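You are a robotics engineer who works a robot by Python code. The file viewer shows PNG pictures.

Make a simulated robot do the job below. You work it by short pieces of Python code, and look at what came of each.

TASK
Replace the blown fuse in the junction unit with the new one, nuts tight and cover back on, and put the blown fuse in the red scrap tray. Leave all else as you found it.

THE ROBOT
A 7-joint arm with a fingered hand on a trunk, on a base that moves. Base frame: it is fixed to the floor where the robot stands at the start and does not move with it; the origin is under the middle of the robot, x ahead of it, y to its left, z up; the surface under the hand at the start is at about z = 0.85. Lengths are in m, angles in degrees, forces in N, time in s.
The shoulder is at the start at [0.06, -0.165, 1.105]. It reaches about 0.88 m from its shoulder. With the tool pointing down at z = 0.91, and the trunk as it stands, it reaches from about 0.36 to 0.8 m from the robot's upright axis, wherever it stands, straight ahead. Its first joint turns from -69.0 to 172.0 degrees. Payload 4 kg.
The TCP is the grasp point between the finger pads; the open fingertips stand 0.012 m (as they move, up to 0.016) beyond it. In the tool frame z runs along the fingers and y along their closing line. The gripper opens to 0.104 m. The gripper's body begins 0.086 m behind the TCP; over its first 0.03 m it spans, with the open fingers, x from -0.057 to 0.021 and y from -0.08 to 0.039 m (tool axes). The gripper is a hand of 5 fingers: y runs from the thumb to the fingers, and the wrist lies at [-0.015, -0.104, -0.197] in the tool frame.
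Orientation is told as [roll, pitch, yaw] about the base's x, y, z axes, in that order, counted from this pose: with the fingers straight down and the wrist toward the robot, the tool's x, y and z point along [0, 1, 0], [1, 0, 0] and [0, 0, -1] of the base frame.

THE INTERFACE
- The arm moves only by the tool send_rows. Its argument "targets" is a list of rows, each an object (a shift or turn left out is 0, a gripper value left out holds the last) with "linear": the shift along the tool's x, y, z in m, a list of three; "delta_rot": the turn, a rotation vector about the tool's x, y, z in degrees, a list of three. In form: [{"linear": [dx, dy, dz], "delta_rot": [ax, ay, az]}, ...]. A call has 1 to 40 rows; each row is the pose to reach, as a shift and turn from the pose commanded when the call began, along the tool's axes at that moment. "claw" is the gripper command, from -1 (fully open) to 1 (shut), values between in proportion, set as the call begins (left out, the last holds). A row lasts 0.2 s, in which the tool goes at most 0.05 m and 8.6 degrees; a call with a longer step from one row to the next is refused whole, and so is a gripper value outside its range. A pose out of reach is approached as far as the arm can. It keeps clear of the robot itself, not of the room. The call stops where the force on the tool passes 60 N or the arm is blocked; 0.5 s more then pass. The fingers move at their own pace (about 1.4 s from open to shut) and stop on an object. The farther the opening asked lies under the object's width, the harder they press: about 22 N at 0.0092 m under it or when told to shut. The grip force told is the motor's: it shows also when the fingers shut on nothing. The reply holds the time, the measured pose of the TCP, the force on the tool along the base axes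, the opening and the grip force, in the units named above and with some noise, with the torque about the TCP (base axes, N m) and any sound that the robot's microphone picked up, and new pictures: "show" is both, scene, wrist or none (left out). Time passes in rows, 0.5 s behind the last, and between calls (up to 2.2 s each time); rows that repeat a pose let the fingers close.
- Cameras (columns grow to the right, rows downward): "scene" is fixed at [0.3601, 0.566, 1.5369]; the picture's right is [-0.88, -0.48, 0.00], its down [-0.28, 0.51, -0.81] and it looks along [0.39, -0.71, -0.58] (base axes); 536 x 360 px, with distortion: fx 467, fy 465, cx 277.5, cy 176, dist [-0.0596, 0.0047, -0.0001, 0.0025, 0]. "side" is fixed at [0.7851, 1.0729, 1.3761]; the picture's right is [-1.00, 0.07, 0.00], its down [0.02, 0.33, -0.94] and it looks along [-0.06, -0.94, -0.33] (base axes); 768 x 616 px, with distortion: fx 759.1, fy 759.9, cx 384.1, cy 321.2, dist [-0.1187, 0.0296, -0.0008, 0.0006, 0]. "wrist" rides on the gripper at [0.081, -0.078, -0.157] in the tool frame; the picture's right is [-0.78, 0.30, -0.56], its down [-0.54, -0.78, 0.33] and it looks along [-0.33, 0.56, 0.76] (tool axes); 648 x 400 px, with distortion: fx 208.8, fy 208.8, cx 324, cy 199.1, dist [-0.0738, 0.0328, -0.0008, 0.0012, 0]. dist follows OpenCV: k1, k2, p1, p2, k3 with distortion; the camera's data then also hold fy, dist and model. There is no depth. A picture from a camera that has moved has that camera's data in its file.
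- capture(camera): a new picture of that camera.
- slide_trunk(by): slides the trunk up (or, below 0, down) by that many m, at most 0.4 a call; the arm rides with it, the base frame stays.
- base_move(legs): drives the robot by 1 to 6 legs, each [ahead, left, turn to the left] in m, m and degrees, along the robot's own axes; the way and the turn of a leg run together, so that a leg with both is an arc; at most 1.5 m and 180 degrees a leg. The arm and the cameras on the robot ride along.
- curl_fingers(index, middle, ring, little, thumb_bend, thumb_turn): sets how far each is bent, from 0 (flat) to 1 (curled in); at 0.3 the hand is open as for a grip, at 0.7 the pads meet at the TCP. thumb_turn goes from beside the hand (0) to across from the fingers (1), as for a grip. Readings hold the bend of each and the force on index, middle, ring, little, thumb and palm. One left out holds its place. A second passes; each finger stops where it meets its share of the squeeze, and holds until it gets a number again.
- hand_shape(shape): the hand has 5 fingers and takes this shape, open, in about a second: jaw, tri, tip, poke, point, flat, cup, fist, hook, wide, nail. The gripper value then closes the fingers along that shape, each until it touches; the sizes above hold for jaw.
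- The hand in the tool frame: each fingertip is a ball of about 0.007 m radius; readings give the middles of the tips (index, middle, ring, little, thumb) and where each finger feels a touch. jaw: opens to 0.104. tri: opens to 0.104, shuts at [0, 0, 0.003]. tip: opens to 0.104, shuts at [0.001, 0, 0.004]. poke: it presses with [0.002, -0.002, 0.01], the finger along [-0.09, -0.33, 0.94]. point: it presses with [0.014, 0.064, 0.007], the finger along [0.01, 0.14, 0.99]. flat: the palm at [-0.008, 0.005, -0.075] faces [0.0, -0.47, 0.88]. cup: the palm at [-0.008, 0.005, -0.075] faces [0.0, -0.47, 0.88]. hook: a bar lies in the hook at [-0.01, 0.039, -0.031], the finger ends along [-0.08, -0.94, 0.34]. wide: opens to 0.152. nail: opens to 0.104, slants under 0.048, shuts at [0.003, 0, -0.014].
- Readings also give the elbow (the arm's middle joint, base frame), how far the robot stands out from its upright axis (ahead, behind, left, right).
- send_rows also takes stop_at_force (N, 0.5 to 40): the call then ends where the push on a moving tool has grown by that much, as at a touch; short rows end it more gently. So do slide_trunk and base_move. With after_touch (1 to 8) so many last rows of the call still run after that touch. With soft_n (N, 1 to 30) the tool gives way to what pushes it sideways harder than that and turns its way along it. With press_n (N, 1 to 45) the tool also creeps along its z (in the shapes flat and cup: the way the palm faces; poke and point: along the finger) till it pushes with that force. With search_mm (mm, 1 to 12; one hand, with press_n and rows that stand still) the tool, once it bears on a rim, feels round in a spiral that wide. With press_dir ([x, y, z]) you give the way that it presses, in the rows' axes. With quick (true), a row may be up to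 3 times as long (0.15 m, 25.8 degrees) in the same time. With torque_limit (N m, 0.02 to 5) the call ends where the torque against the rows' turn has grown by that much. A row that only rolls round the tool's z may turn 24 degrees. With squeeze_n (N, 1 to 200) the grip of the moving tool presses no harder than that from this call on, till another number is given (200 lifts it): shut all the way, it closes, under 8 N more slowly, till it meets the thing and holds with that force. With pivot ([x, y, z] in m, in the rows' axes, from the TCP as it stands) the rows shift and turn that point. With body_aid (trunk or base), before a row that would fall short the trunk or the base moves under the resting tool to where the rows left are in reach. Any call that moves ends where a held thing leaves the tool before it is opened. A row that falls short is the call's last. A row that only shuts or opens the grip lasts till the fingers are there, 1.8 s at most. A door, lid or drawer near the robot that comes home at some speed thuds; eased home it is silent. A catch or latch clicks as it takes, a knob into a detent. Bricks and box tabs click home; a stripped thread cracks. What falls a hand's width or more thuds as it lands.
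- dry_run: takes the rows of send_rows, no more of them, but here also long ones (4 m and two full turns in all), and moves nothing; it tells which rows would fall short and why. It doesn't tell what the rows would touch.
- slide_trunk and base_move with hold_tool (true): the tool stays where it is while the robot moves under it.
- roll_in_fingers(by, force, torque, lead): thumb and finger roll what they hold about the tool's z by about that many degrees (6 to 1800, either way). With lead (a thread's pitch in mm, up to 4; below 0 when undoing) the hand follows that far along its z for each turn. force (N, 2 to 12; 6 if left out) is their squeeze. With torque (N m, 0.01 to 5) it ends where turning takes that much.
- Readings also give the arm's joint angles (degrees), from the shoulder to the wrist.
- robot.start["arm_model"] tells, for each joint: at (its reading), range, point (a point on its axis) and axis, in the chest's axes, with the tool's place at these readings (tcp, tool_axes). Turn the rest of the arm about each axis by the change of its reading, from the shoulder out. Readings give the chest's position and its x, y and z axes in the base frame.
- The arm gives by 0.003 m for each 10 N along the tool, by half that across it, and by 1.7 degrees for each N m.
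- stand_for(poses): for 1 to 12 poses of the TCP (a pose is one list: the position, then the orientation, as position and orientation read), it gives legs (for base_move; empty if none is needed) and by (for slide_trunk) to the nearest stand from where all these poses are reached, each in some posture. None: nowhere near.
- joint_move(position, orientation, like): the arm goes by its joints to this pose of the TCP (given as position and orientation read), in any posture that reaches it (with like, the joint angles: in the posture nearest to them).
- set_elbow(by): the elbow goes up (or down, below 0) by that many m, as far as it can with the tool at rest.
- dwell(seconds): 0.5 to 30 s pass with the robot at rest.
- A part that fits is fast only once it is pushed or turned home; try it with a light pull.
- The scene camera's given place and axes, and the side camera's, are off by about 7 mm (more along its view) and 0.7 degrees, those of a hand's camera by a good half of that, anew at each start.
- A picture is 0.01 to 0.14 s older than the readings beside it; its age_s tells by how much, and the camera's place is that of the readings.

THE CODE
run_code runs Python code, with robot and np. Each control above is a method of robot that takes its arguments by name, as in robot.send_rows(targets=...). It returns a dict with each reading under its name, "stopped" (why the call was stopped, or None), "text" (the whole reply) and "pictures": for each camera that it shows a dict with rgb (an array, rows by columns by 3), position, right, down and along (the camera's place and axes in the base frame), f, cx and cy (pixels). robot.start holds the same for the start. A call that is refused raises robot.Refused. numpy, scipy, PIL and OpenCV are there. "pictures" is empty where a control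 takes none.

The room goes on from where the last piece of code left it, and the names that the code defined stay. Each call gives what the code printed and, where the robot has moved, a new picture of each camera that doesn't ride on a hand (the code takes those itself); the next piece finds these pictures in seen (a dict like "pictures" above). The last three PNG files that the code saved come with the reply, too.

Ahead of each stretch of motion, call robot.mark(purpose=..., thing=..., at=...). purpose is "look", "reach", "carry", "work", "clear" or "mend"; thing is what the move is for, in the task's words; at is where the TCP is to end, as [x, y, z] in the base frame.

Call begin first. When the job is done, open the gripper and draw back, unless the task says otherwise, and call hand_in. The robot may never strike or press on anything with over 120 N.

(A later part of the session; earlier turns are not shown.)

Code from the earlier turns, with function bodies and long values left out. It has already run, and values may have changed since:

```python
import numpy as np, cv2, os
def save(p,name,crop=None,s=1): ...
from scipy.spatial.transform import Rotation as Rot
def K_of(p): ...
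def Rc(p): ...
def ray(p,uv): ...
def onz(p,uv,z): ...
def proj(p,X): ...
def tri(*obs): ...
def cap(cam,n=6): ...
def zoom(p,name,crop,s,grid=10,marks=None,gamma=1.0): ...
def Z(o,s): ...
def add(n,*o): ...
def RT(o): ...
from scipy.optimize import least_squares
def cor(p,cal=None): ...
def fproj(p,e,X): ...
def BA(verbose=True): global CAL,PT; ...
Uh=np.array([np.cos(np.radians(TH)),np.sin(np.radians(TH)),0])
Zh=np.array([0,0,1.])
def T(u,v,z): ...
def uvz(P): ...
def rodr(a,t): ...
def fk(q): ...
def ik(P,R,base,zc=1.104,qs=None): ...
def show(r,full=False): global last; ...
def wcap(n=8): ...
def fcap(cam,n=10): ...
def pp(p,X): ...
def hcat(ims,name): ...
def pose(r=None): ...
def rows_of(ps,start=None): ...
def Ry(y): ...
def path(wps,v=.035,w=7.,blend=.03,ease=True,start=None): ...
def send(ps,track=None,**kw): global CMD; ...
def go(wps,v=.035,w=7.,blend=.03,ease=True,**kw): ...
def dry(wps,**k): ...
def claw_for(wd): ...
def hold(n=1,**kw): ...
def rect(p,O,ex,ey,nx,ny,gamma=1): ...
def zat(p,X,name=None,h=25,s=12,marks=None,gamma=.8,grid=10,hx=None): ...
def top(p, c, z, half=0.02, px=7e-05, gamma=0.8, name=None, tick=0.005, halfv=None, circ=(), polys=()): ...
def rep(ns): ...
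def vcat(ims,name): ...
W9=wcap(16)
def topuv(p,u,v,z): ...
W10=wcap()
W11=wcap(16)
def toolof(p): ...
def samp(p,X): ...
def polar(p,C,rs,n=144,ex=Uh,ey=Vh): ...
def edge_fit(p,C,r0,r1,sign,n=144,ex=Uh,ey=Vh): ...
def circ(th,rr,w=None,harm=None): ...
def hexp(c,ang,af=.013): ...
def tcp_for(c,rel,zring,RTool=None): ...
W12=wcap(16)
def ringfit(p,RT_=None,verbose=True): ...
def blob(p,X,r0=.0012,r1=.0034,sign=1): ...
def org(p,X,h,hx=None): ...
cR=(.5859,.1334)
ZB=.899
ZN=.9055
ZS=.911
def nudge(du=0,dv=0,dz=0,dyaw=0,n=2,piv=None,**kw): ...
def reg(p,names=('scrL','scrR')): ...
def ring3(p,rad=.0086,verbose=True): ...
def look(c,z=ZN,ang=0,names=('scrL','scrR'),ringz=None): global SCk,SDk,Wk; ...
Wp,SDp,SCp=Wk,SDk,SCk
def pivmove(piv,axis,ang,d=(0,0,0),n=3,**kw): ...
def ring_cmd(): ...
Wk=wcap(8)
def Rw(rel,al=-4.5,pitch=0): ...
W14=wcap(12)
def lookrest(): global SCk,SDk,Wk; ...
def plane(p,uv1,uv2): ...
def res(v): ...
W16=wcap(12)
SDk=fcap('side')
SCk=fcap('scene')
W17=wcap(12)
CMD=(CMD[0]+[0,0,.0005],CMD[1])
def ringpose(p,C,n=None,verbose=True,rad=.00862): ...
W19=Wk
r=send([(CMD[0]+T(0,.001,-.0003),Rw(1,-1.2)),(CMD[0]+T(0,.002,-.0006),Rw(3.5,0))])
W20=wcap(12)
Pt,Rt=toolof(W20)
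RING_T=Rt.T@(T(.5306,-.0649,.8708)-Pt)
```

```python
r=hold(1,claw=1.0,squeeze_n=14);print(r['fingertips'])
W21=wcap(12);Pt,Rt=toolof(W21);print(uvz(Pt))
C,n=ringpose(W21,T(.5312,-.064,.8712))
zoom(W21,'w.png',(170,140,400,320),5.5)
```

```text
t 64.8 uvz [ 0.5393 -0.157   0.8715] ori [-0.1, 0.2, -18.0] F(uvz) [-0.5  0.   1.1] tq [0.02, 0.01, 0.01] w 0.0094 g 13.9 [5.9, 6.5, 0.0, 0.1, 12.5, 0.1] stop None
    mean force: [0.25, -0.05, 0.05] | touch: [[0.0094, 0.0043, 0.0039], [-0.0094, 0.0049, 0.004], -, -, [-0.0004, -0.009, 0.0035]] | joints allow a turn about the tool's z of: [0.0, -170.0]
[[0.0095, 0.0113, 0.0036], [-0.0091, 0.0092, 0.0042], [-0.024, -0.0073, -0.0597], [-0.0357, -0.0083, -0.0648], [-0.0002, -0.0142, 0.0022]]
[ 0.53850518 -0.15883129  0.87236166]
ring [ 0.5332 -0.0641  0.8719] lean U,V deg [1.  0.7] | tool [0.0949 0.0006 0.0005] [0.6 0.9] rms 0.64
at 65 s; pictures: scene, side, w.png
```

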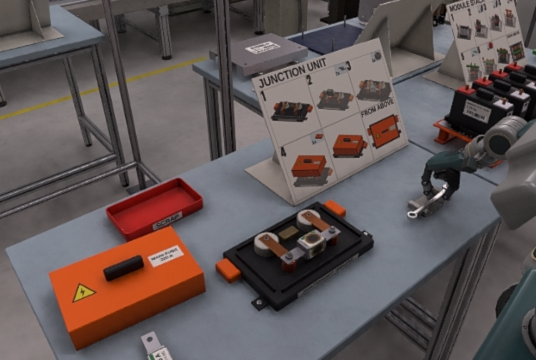

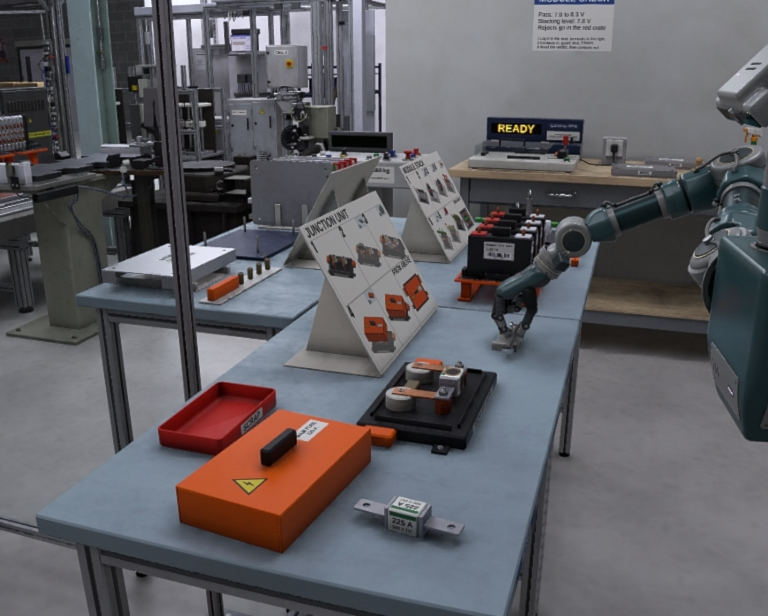

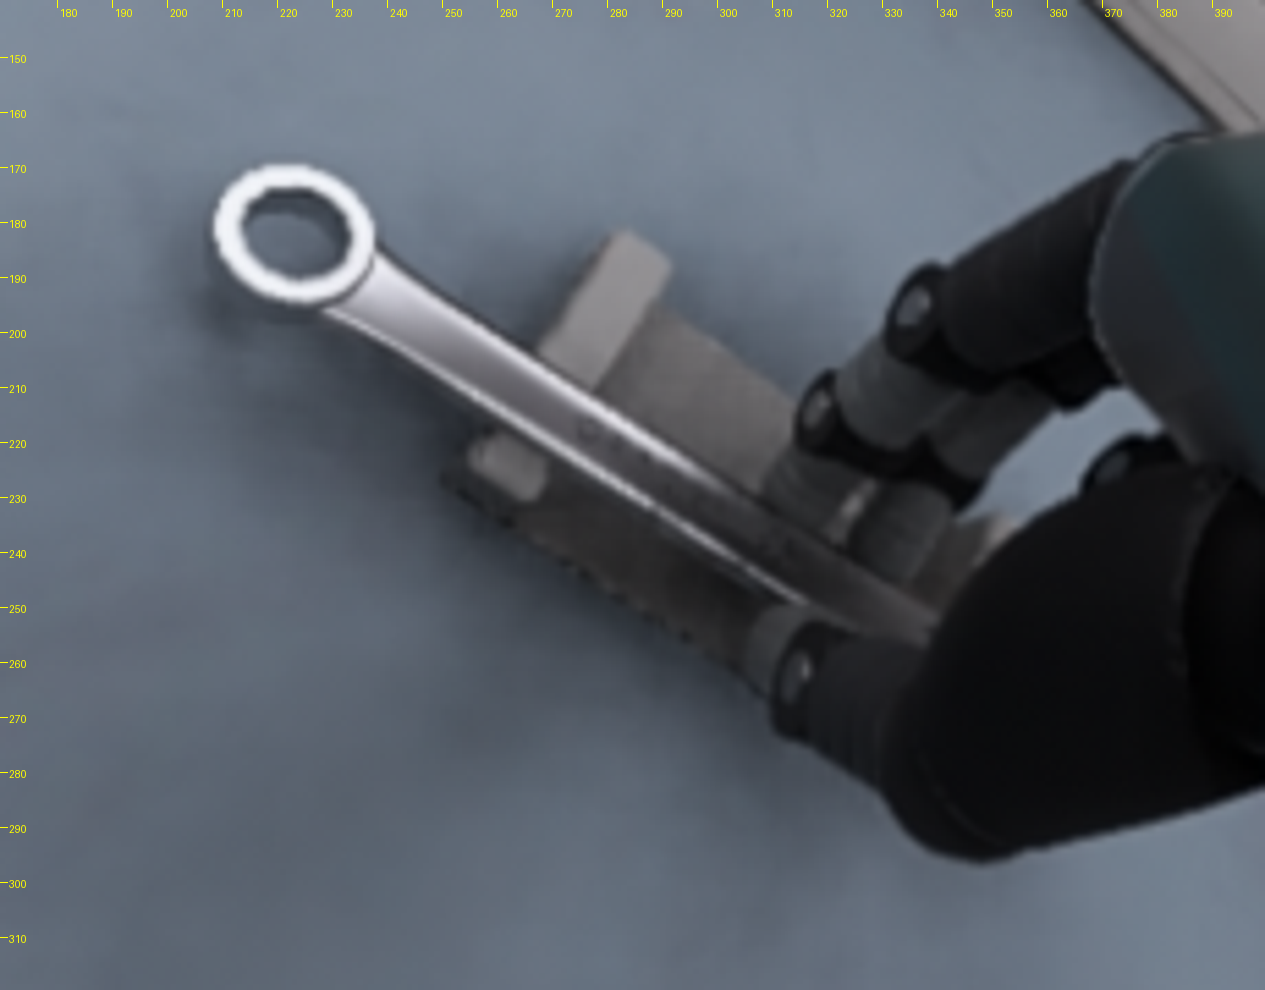

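```python
RING_T=np.array([.0945,.0008,.002])
Ph,Rh=tcp_for(cR,33.6,.9245)
wps=[(CMD[0]+[0,0,.07],CMD[1]),(Ph+[0,0,.022],Rh),(Ph,Rh)]
robot.mark(purpose='carry',thing='wrench to the right nut',at=Ph.round(4).tolist())
r=go(wps,v=.028,blend=.02)
print(r['fingertips'],r['joint angles'])
def look2(c,ang=0,names=('scrL','scrR'),pics=True):
    global Wk,SDk,SCk,RING_T,RC,RN
    Wk=reg(wcap(12),names) if names else wcap(12);SDk=fcap('side',8);SCk=fcap('scene',8)
    Pt,Rt=toolof(Wk);RC,RN=ringpose(Wk,Pt+Rt@RING_T);RING_T=Rt.T@(RC-Pt)
    print('tool',uvz(Pt).round(4),'bottom-centre minus stud (mm)',((uvz(RC-RN*.009)-[c[0],c[1],ZN])*1000).round(1))
    if pics:
        hcat([top(Wk,c,ZS,half=.018,px=.00006,circ=[(*c,.0033)]),top(Wk,c,ZB,half=.018,px=.00006,polys=[hexp(c,ang)])],'a.png')
        hcat([zat(SDk,T(*c,.91),h=20,s=15,marks=[RC,T(*c,ZS)]),zat(SCk,T(*c,.91),h=20,s=15,marks=[RC,T(*c,ZS)])],'b.png')
look2(cR,2)
save(Wk,'w.png',s=2)
```

```text
t 67.9 uvz [0.6379 0.0542 0.9253] ori [-0.1, 0.1, 12.2] F(uvz) [ 0.3  1.  -0.3] tq [0.01, -0.01, -0.02] w 0.0086 g 13.8 [5.7, 6.7, 0.0, 0.0, 12.3, 0.0] stop None
    touch: [[0.0088, 0.0049, 0.0034], [-0.0085, 0.0056, 0.0044], -, -, [0.0, -0.0094, 0.0025]] | joints allow a turn about the tool's z of: [160.0, -170.0]
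[[0.0095, 0.0113, 0.0036], [-0.0082, 0.0104, 0.0042], [-0.0248, -0.0049, -0.0662], [-0.037, -0.0047, -0.0713], [-0.0004, -0.014, 0.0036]] [46.5, 82.2, -39.7, 110.7, 86.5, -61.7, 0.9]
  scrL [-1.04  0.47] 2.16  scrR [-0.98 -0.54] 2.04
ring [0.5842 0.131  0.9199] lean U,V deg [-2.2  0.9] | tool [ 0.0954 -0.0006  0.0052] [ 1.9 -1.4] rms 0.73
tool [0.6377 0.052  0.9251] bottom-centre minus stud (mm) [-1.4 -2.6  5.4]
at 68 s; pictures: scene, side, a.png, b.png, w.png
```

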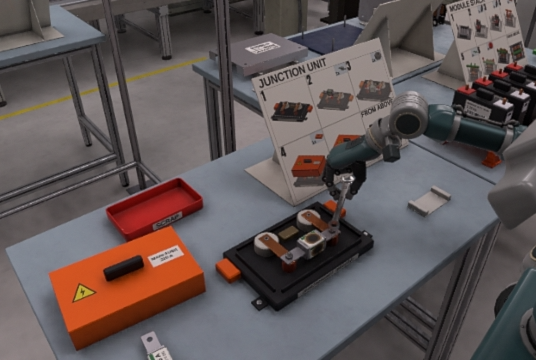

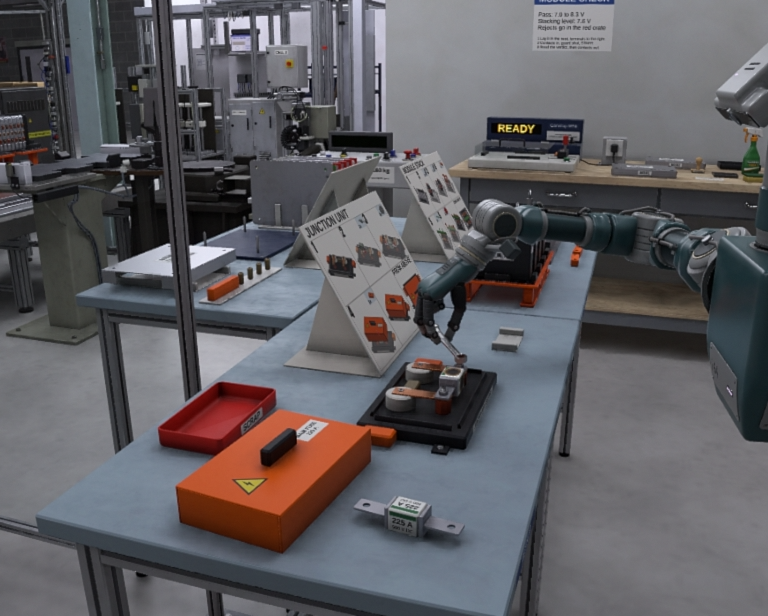

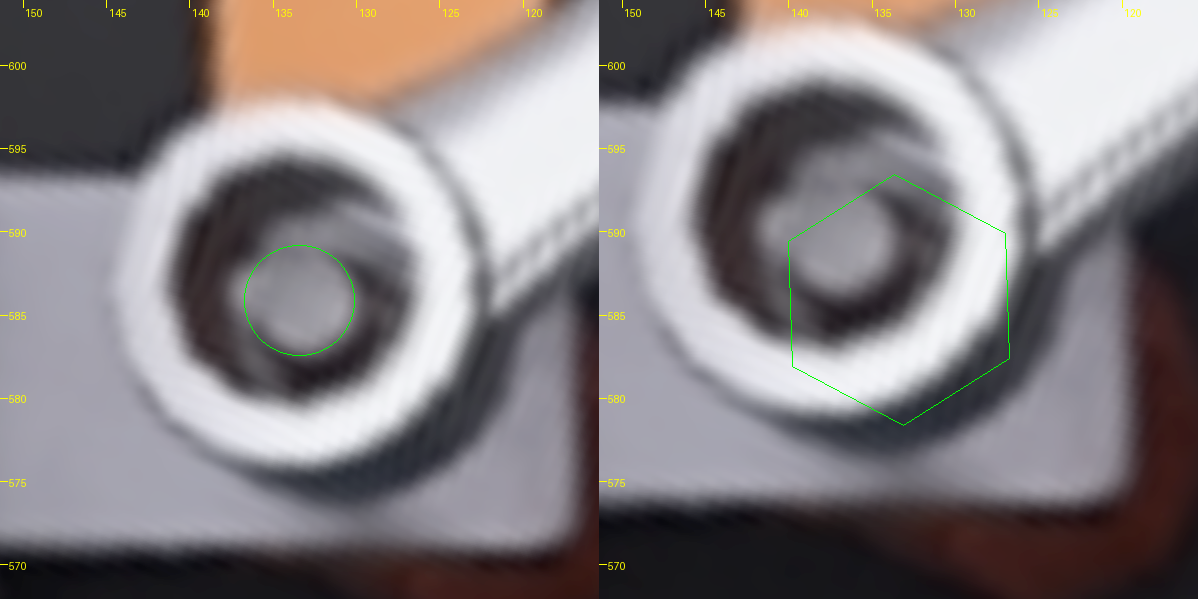

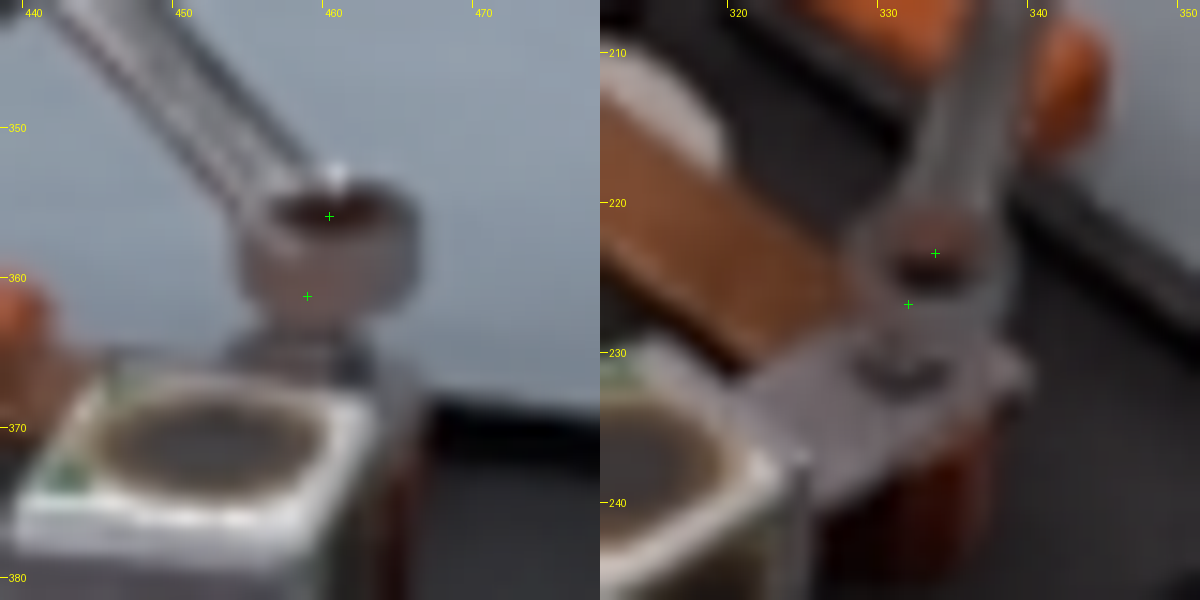

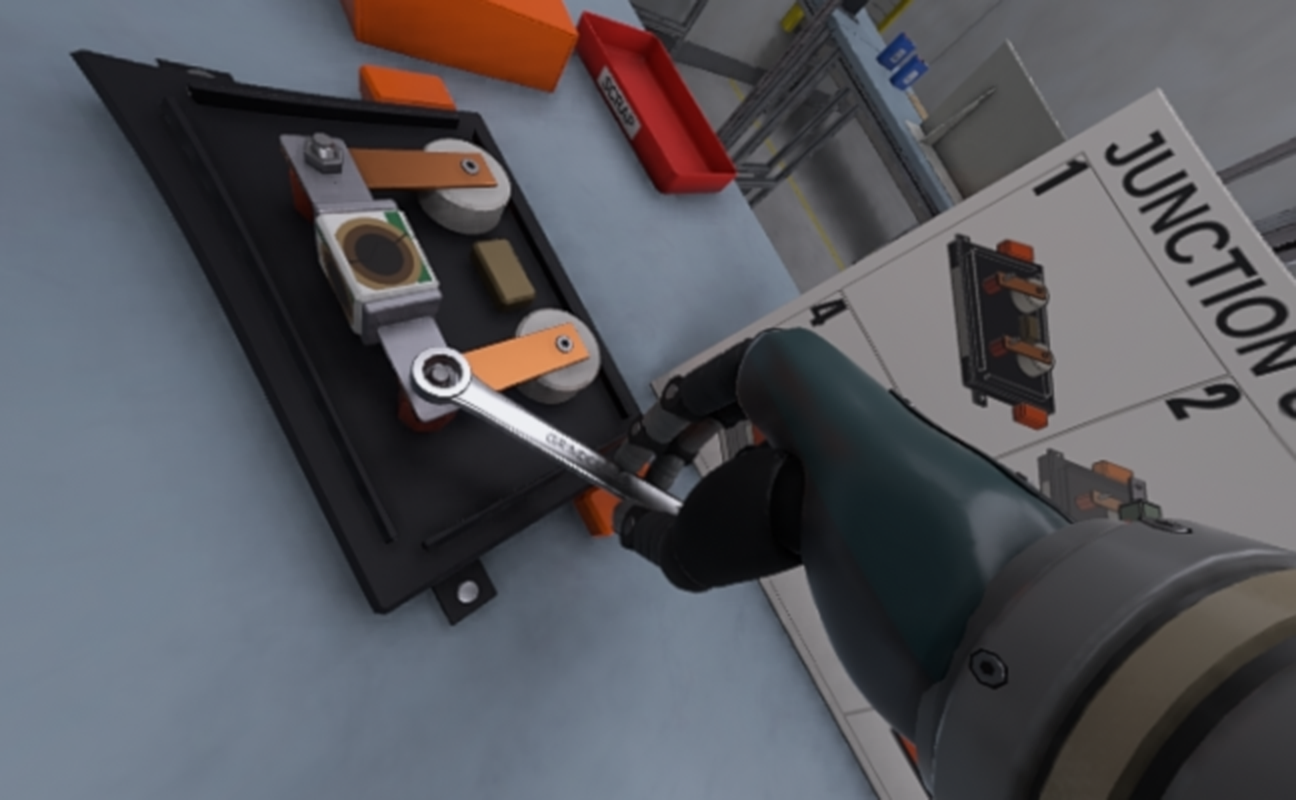

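```python
robot.mark(purpose='carry',thing='wrench onto the right nut',at=(CMD[0]+T(.0014,.0026,-.012)).round(4).tolist())
r=nudge(.0014,.0026,-.0035)
look2(cR,2)
```

```text
t 68.9 uvz [0.6403 0.0563 0.9205] ori [-0.1, 0.1, 12.2] F(uvz) [0.1 0.3 0.2] tq [-0.01, 0.02, 0.01] w 0.0086 g 14.2 [5.8, 6.8, 0.0, 0.1, 12.2, 0.1] stop None
    touch: [[0.0089, 0.0049, 0.0035], [-0.0078, 0.0052, 0.0043], -, -, [-0.0005, -0.0094, 0.0025]] | joints allow a turn about the tool's z of: [160.0, -170.0]
  scrL [1.26 1.17] 2.1  scrR [1.48 0.29] 2.01
ring [0.5855 0.1337 0.9171] lean U,V deg [-2.4  1. ] | tool [ 0.0954 -0.0008  0.0047] [ 2.2 -1.6] rms 0.7
tool [0.6392 0.055  0.9219] bottom-centre minus stud (mm) [-0.1  0.2  2.6]
at 69 s; pictures: scene, side, a.png, b.png
```

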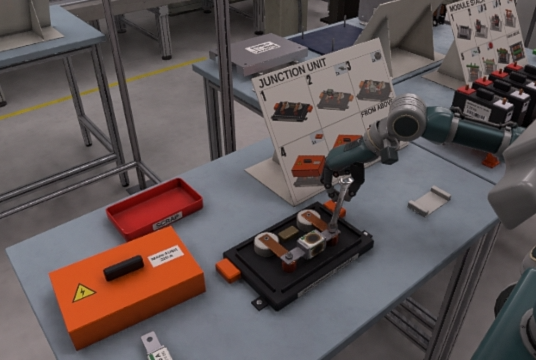

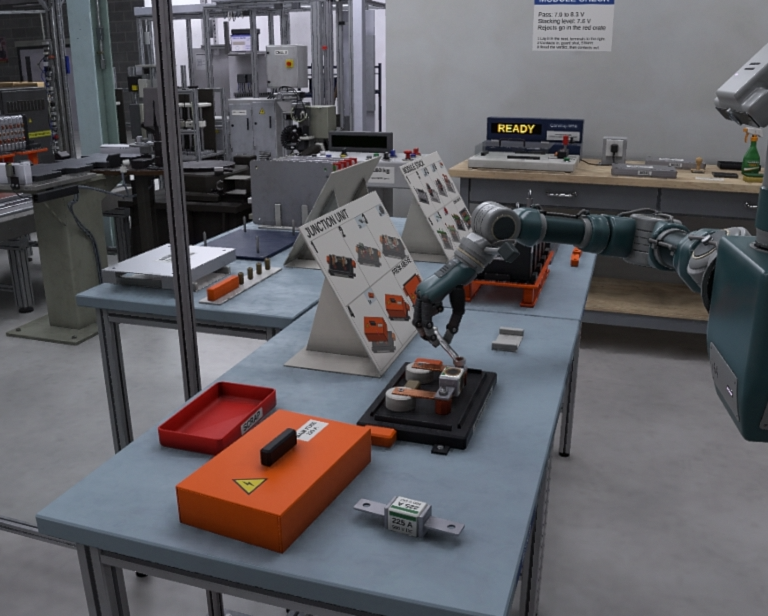

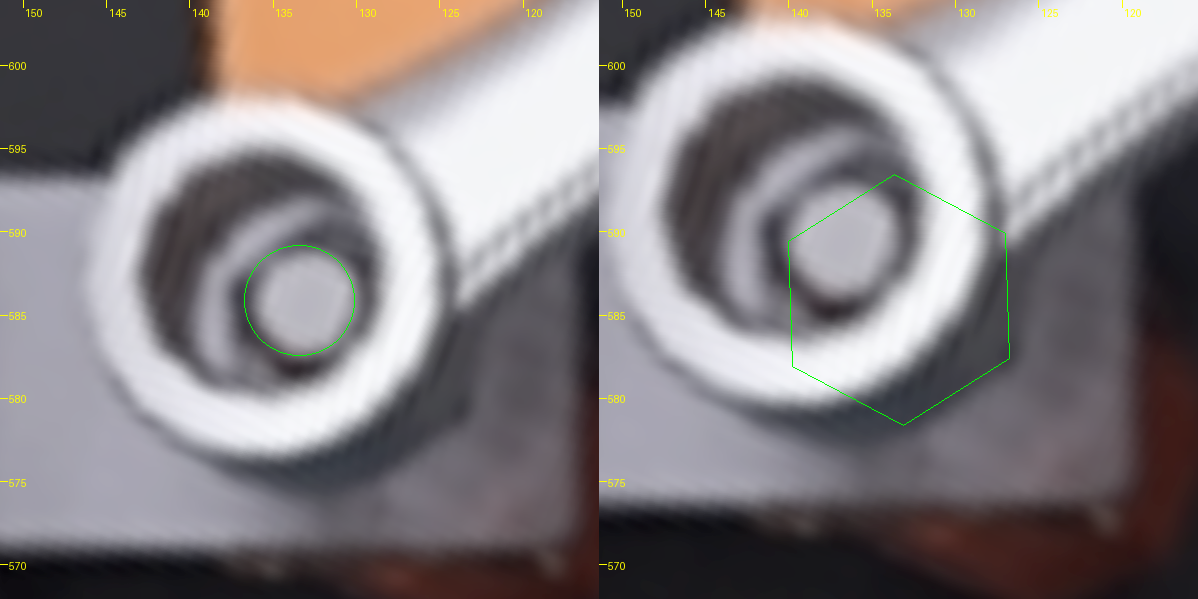

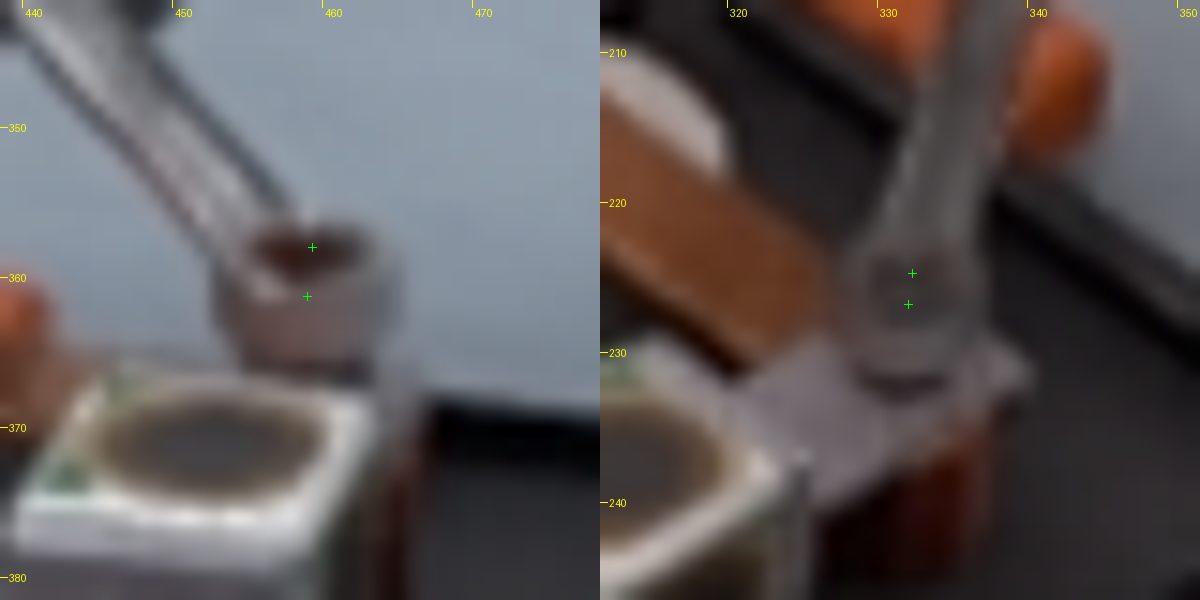

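```python
r=nudge(-.0001,-.0003,-.0055,n=3)
look2(cR,2)
```

```text
t 69.9 uvz [0.6409 0.0551 0.9166] ori [-0.1, 0.0, 12.2] F(uvz) [ 0.2  0.1 -0.3] tq [-0.04, 0.01, 0.03] w 0.0086 g 14.2 [5.7, 6.6, 0.0, 0.1, 12.3, 0.0] stop None
    touch: [[0.0093, 0.0055, 0.0036], [-0.0084, 0.0061, 0.004], -, -, [0.0002, -0.0094, 0.0027]] | joints allow a turn about the tool's z of: [160.0, -170.0]
  scrL [0.08 0.4 ] 1.98  scrR [0.35 0.06] 2.03
ring [0.586  0.1338 0.9146] lean U,V deg [-0.5  0.6] | tool [ 0.0952 -0.001   0.0016] [ 0.8 -0.1] rms 0.84
tool [0.6398 0.0553 0.9161] bottom-centre minus stud (mm) [0.2 0.3 0.1]
at 70 s; pictures: scene, side, a.png, b.png
```

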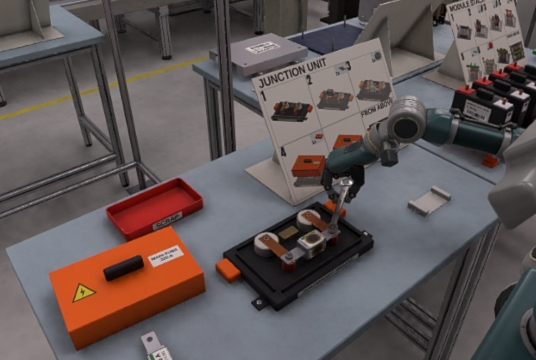

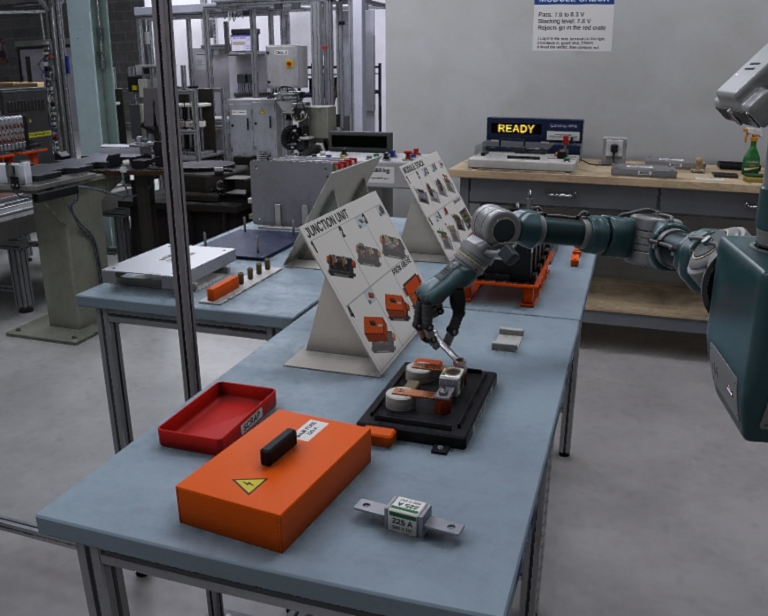

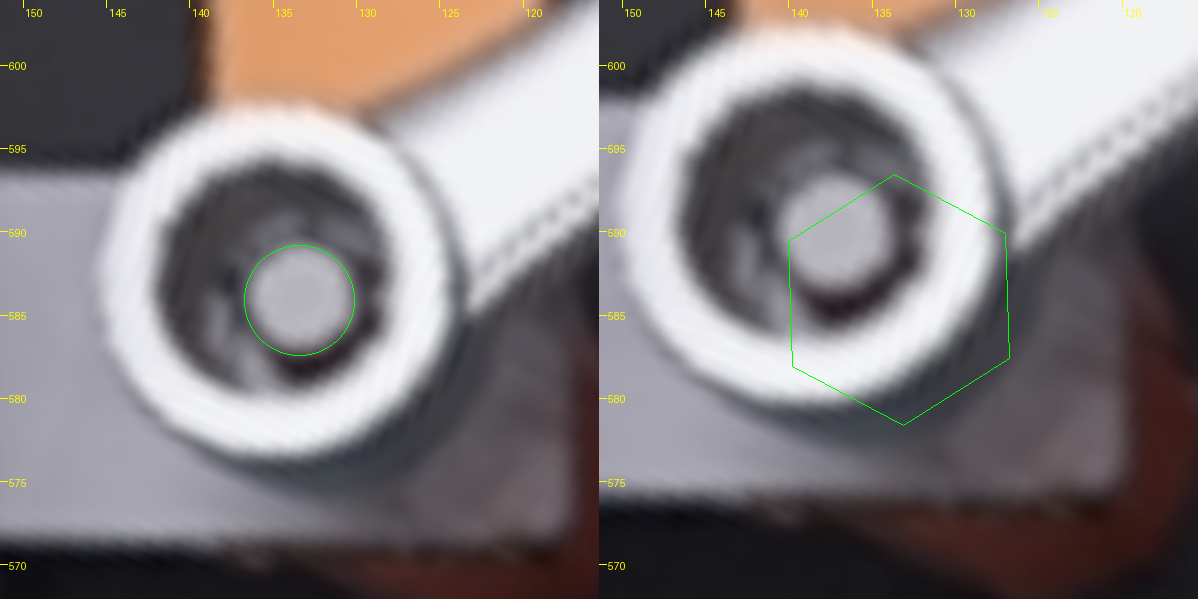

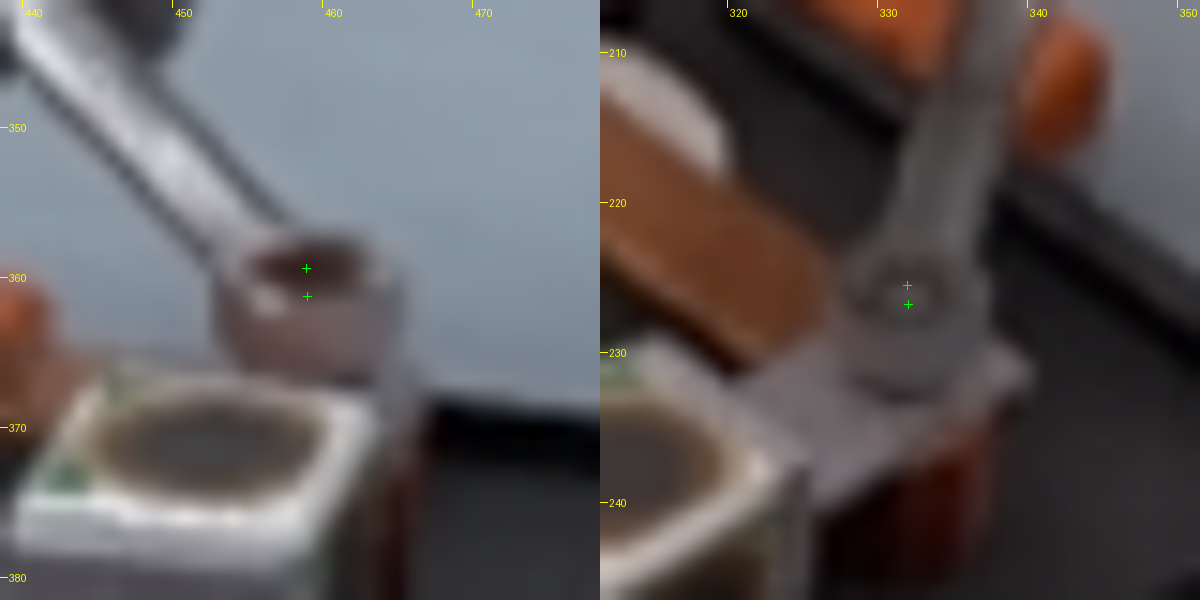

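```python
def dither(c0=(0,0),dz=0,n=10,r0=.0003,r1=.0012,per=5,yaw=0,yaw0=0,yper=7.,**kw):
    P,R=CMD;piv=P+R@RING_T;ps=[]
    for k in range(1,n+1):
        f=k/n;a=2*np.pi*k/per;rr=r0+(r1-r0)*f;Q=rodr(Zh,np.radians(yaw0*min(1,2*f)+yaw*np.sin(2*np.pi*k/yper)))
        ps.append((piv+Q@(P-piv)+T(c0[0]+rr*np.cos(a),c0[1]+rr*np.sin(a),dz*min(1,3*f)),Q@R))
    Q=rodr(Zh,np.radians(yaw0));ps.append((piv+Q@(P-piv)+T(c0[0],c0[1],dz),Q@R))
    return send(ps,**kw)
r=dither((-.0002,-.0005),-.002,n=10)
look2(cR,2)
```

```text
t 72.5 uvz [0.639 0.056 0.914] ori [-0.1, 0.0, 12.2] F(uvz) [ 0.1 -0.2  0.8] tq [-0.02, -0.04, -0.02] w 0.0086 g 14.3 [6.1, 6.3, 0.1, 0.0, 12.3, 0.0] stop None
    touch: [[0.0094, 0.0049, 0.0052], [-0.0077, 0.0055, 0.0039], -, -, [0.0005, -0.0089, 0.0034]] | joints allow a turn about the tool's z of: [160.0, -170.0]
  scrL [1.34 1.77] 2.18  scrR [1.71 1.32] 2.03
ring [0.5856 0.133  0.9113] lean U,V deg [-0.7  2.1] | tool [ 0.0953 -0.0007  0.0031] [2.2 0.5] rms 0.86
tool [0.6392 0.0542 0.9144] bottom-centre minus stud (mm) [-0.2 -0.8 -3.2]
at 73 s; pictures: scene, side, a.png, b.png
```

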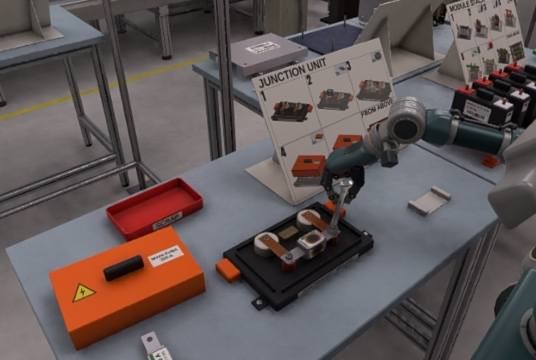

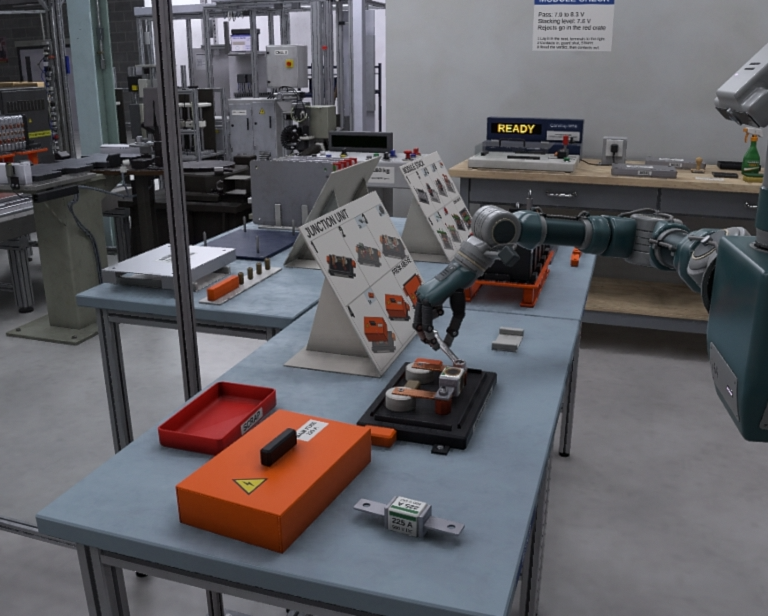

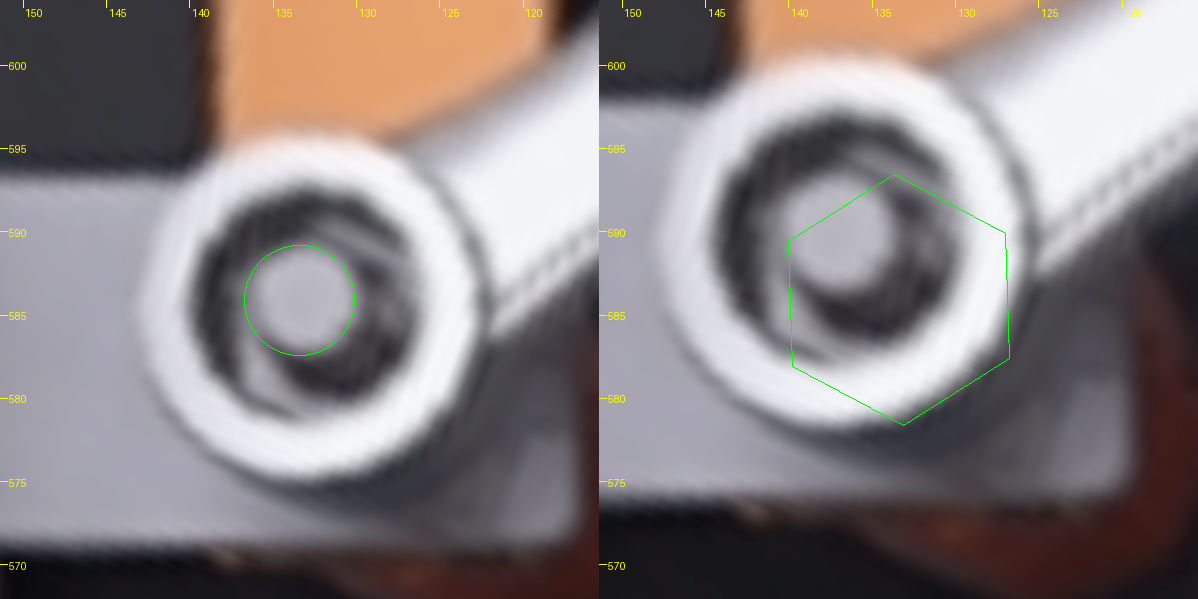

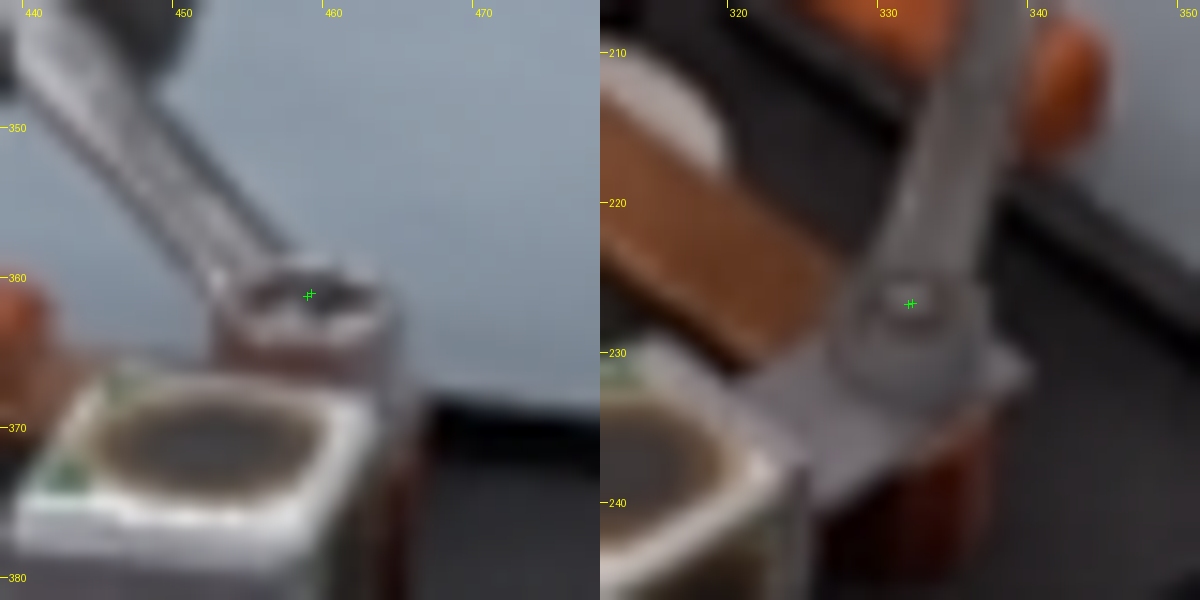

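```python
r=nudge(0,0,-.0048,n=3)
look2(cR,2)
```

```text
t 73.4 uvz [0.6387 0.0546 0.9102] ori [-0.1, 0.1, 12.1] F(uvz) [ 0.8 -0.4  0.3] tq [-0.03, -0.02, -0.03] w 0.0086 g 14.2 [6.4, 6.2, 0.0, 0.1, 12.2, 0.0] stop None
    touch: [[0.0088, 0.0046, 0.0042], [-0.008, 0.0039, 0.0036], -, -, [0.0006, -0.0093, 0.0027]] | joints allow a turn about the tool's z of: [160.0, -170.0]
  scrL [-0.75  2.2 ] 2.11  scrR [-0.51  0.9 ] 2.16
ring [0.5854 0.1325 0.9116] lean U,V deg [ 0.5 -1.4] | tool [ 0.0948  0.0001 -0.0015] [-1.4 -0.4] rms 0.78
tool [0.638  0.0536 0.9102] bottom-centre minus stud (mm) [-0.6 -0.7 -2.9]
at 73 s; pictures: scene, side, a.png, b.png
```

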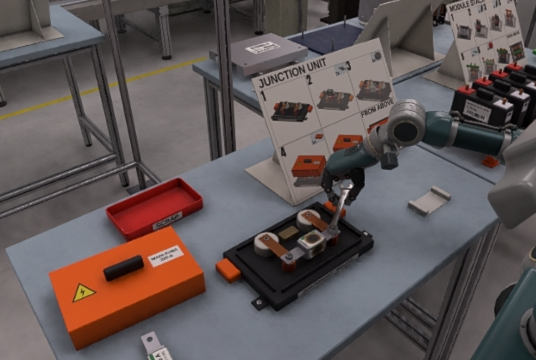

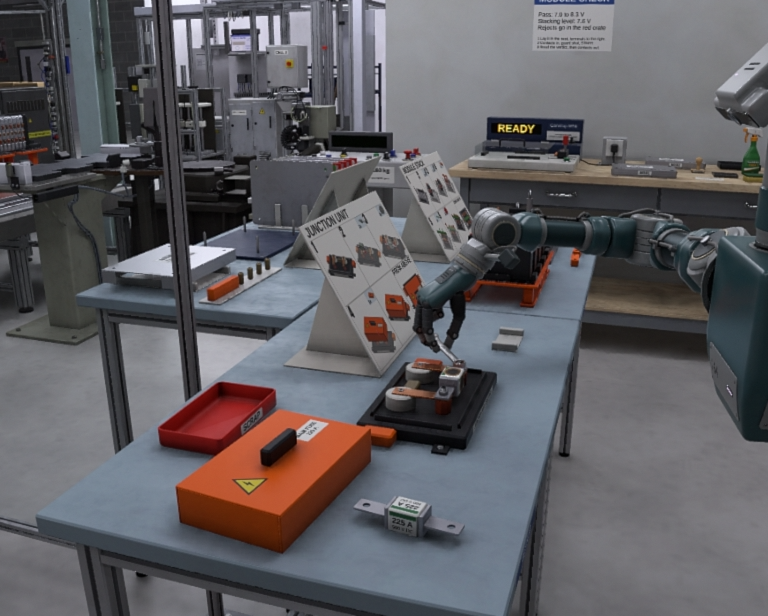

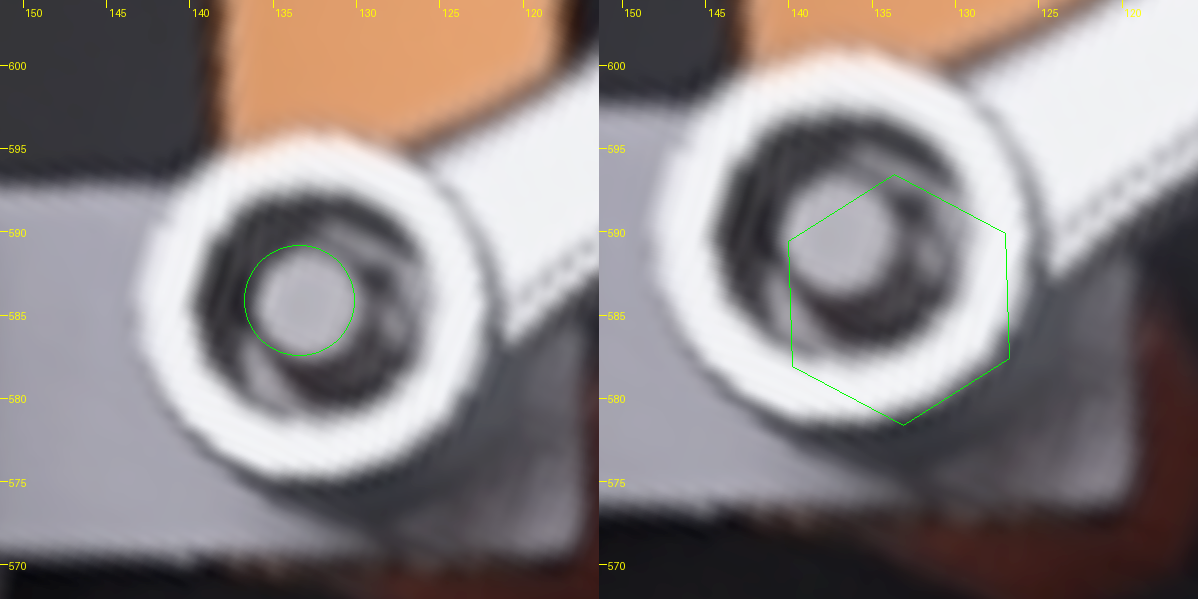

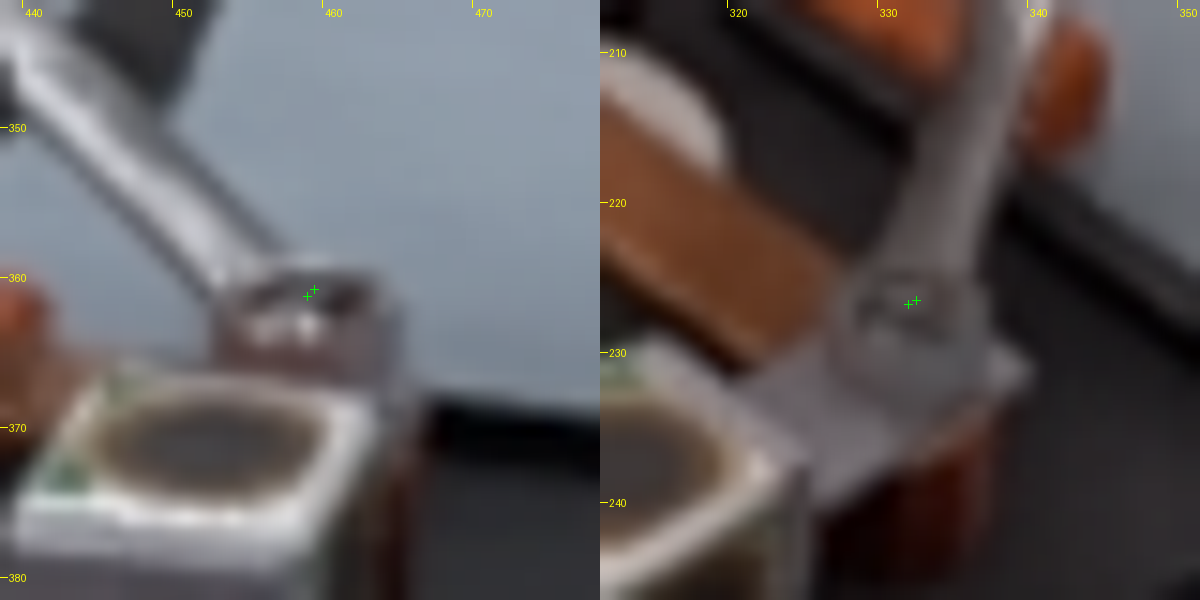

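```python
def swing(ang,step=2.,dz=0,**kw):
    global CMD
    P,R=CMD;piv=PIV;n=int(np.ceil(abs(ang)/step))
    ps=[(piv+rodr(Zh,np.radians(ang*k/n))@(P-piv)+[0,0,dz*k/n],rodr(Zh,np.radians(ang*k/n))@R) for k in range(1,n+1)]
    r=robot.send_rows(targets=rows_of(ps),**kw);show(r)
    F=np.array(r['wrist_force']);Pm,Rm=pose(r)
    tq=np.cross(Pm-NUT,F)[2]+r['torque'][2]
    print('  torque on the tool about the stud',round(tq,2),'F tool',(Rm.T@F).round(1),'tips',[r['fingertips'][i] for i in(0,1,4)])
    if r['stopped']:
        a=r['orientation'][2]-Rot.from_matrix(R@Ry(0).T).as_euler('xyz',degrees=True)[2]
        Q=rodr(Zh,np.radians(a));CMD=(piv+Q@(P-piv),Q@R)
    else: CMD=ps[-1]
    return r
NUT=T(*cR,.905);PIV=CMD[0]+CMD[1]@np.array([.095,0,0])
robot.mark(purpose='work',thing='right nut, loosen with the wrench',at=(PIV+rodr(Zh,np.radians(40))@(CMD[0]-PIV)).round(4).tolist())
r=swing(14,step=2,stop_at_force=10,squeeze_n=200)
look2(cR,2)
```

```text
t 75.2 uvz [0.6556 0.0697 0.9096] ori [0.2, 0.2, 26.1] F(uvz) [-1.4  1.8 -0.6] tq [0.0, 0.01, 0.04] w 0.0075 g 22.1 [9.8, 10.0, 0.0, 0.0, 20.2, 0.0] stop None
    touch: [[0.0067, 0.0051, 0.0026], [-0.0099, 0.0051, 0.0043], -, -, [-0.0012, -0.0095, 0.0031]] | joints allow a turn about the tool's z of: [180.0, -150.0]
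  torque on the tool about the stud 0.08 F tool [2.2 0.4 0.6] tips [[0.0072, 0.0089, 0.0037], [-0.0104, 0.0087, 0.0043], [-0.0006, -0.0144, 0.0031]]
  scrL [1.05 0.53] 2.02  scrR [ 1.21 -0.04] 1.96
ring [0.5856 0.1328 0.9095] lean U,V deg [0.4 0.7] | tool [ 0.094  -0.0005  0.0003] [0.3 0.6] rms 0.64
tool [0.6553 0.0697 0.9096] bottom-centre minus stud (mm) [-0.3 -0.7 -5. ]
at 75 s; pictures: scene, side, a.png, b.png
```

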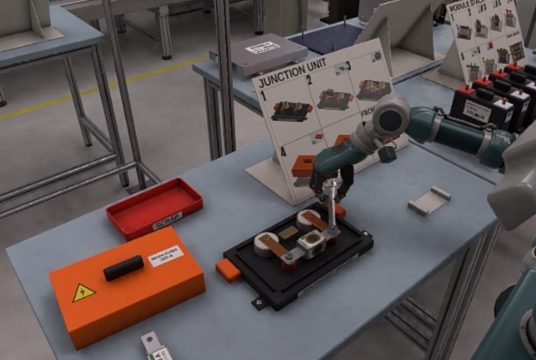

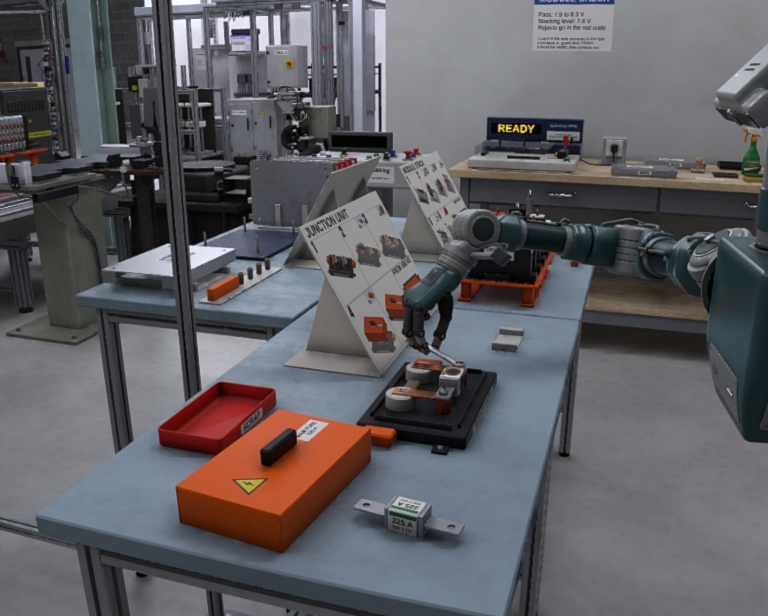

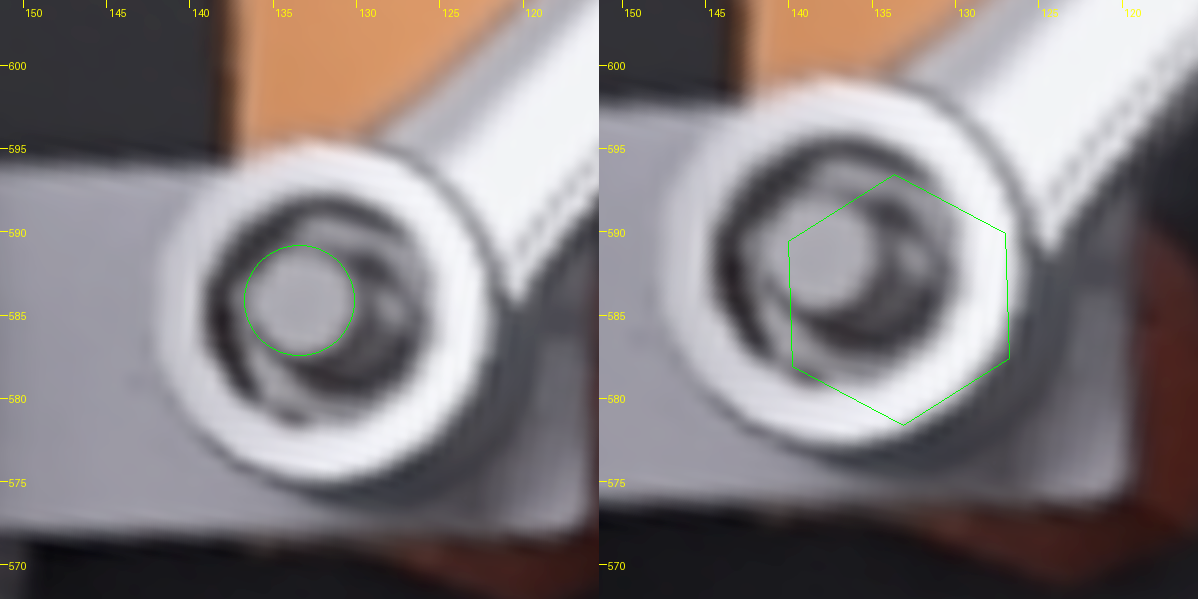

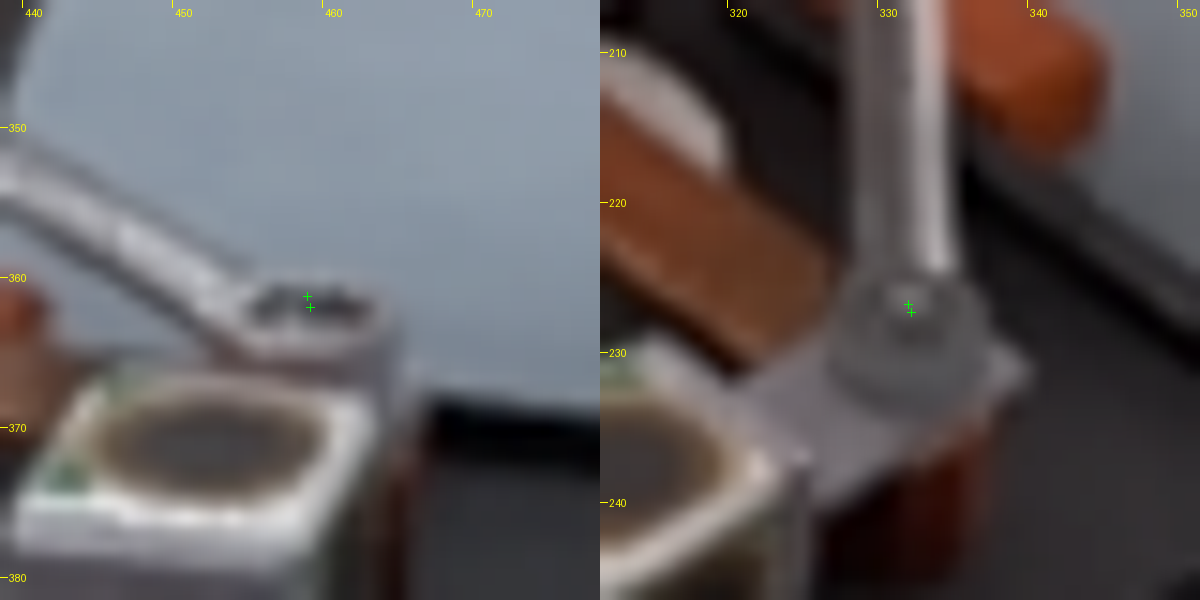

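```python
W22=reg(wcap(24))
hcat([top(W22,cR,ZN,half=.012,px=.00004,gamma=.9),top(W22,cR,ZN,half=.012,px=.00004,polys=[hexp(cR,2)],gamma=.9)],'a.png')
```

```text
scrL [1.07 0.53] 2.03  scrR [ 1.21 -0.03] 1.96
at 75 s; pictures: a.png
```

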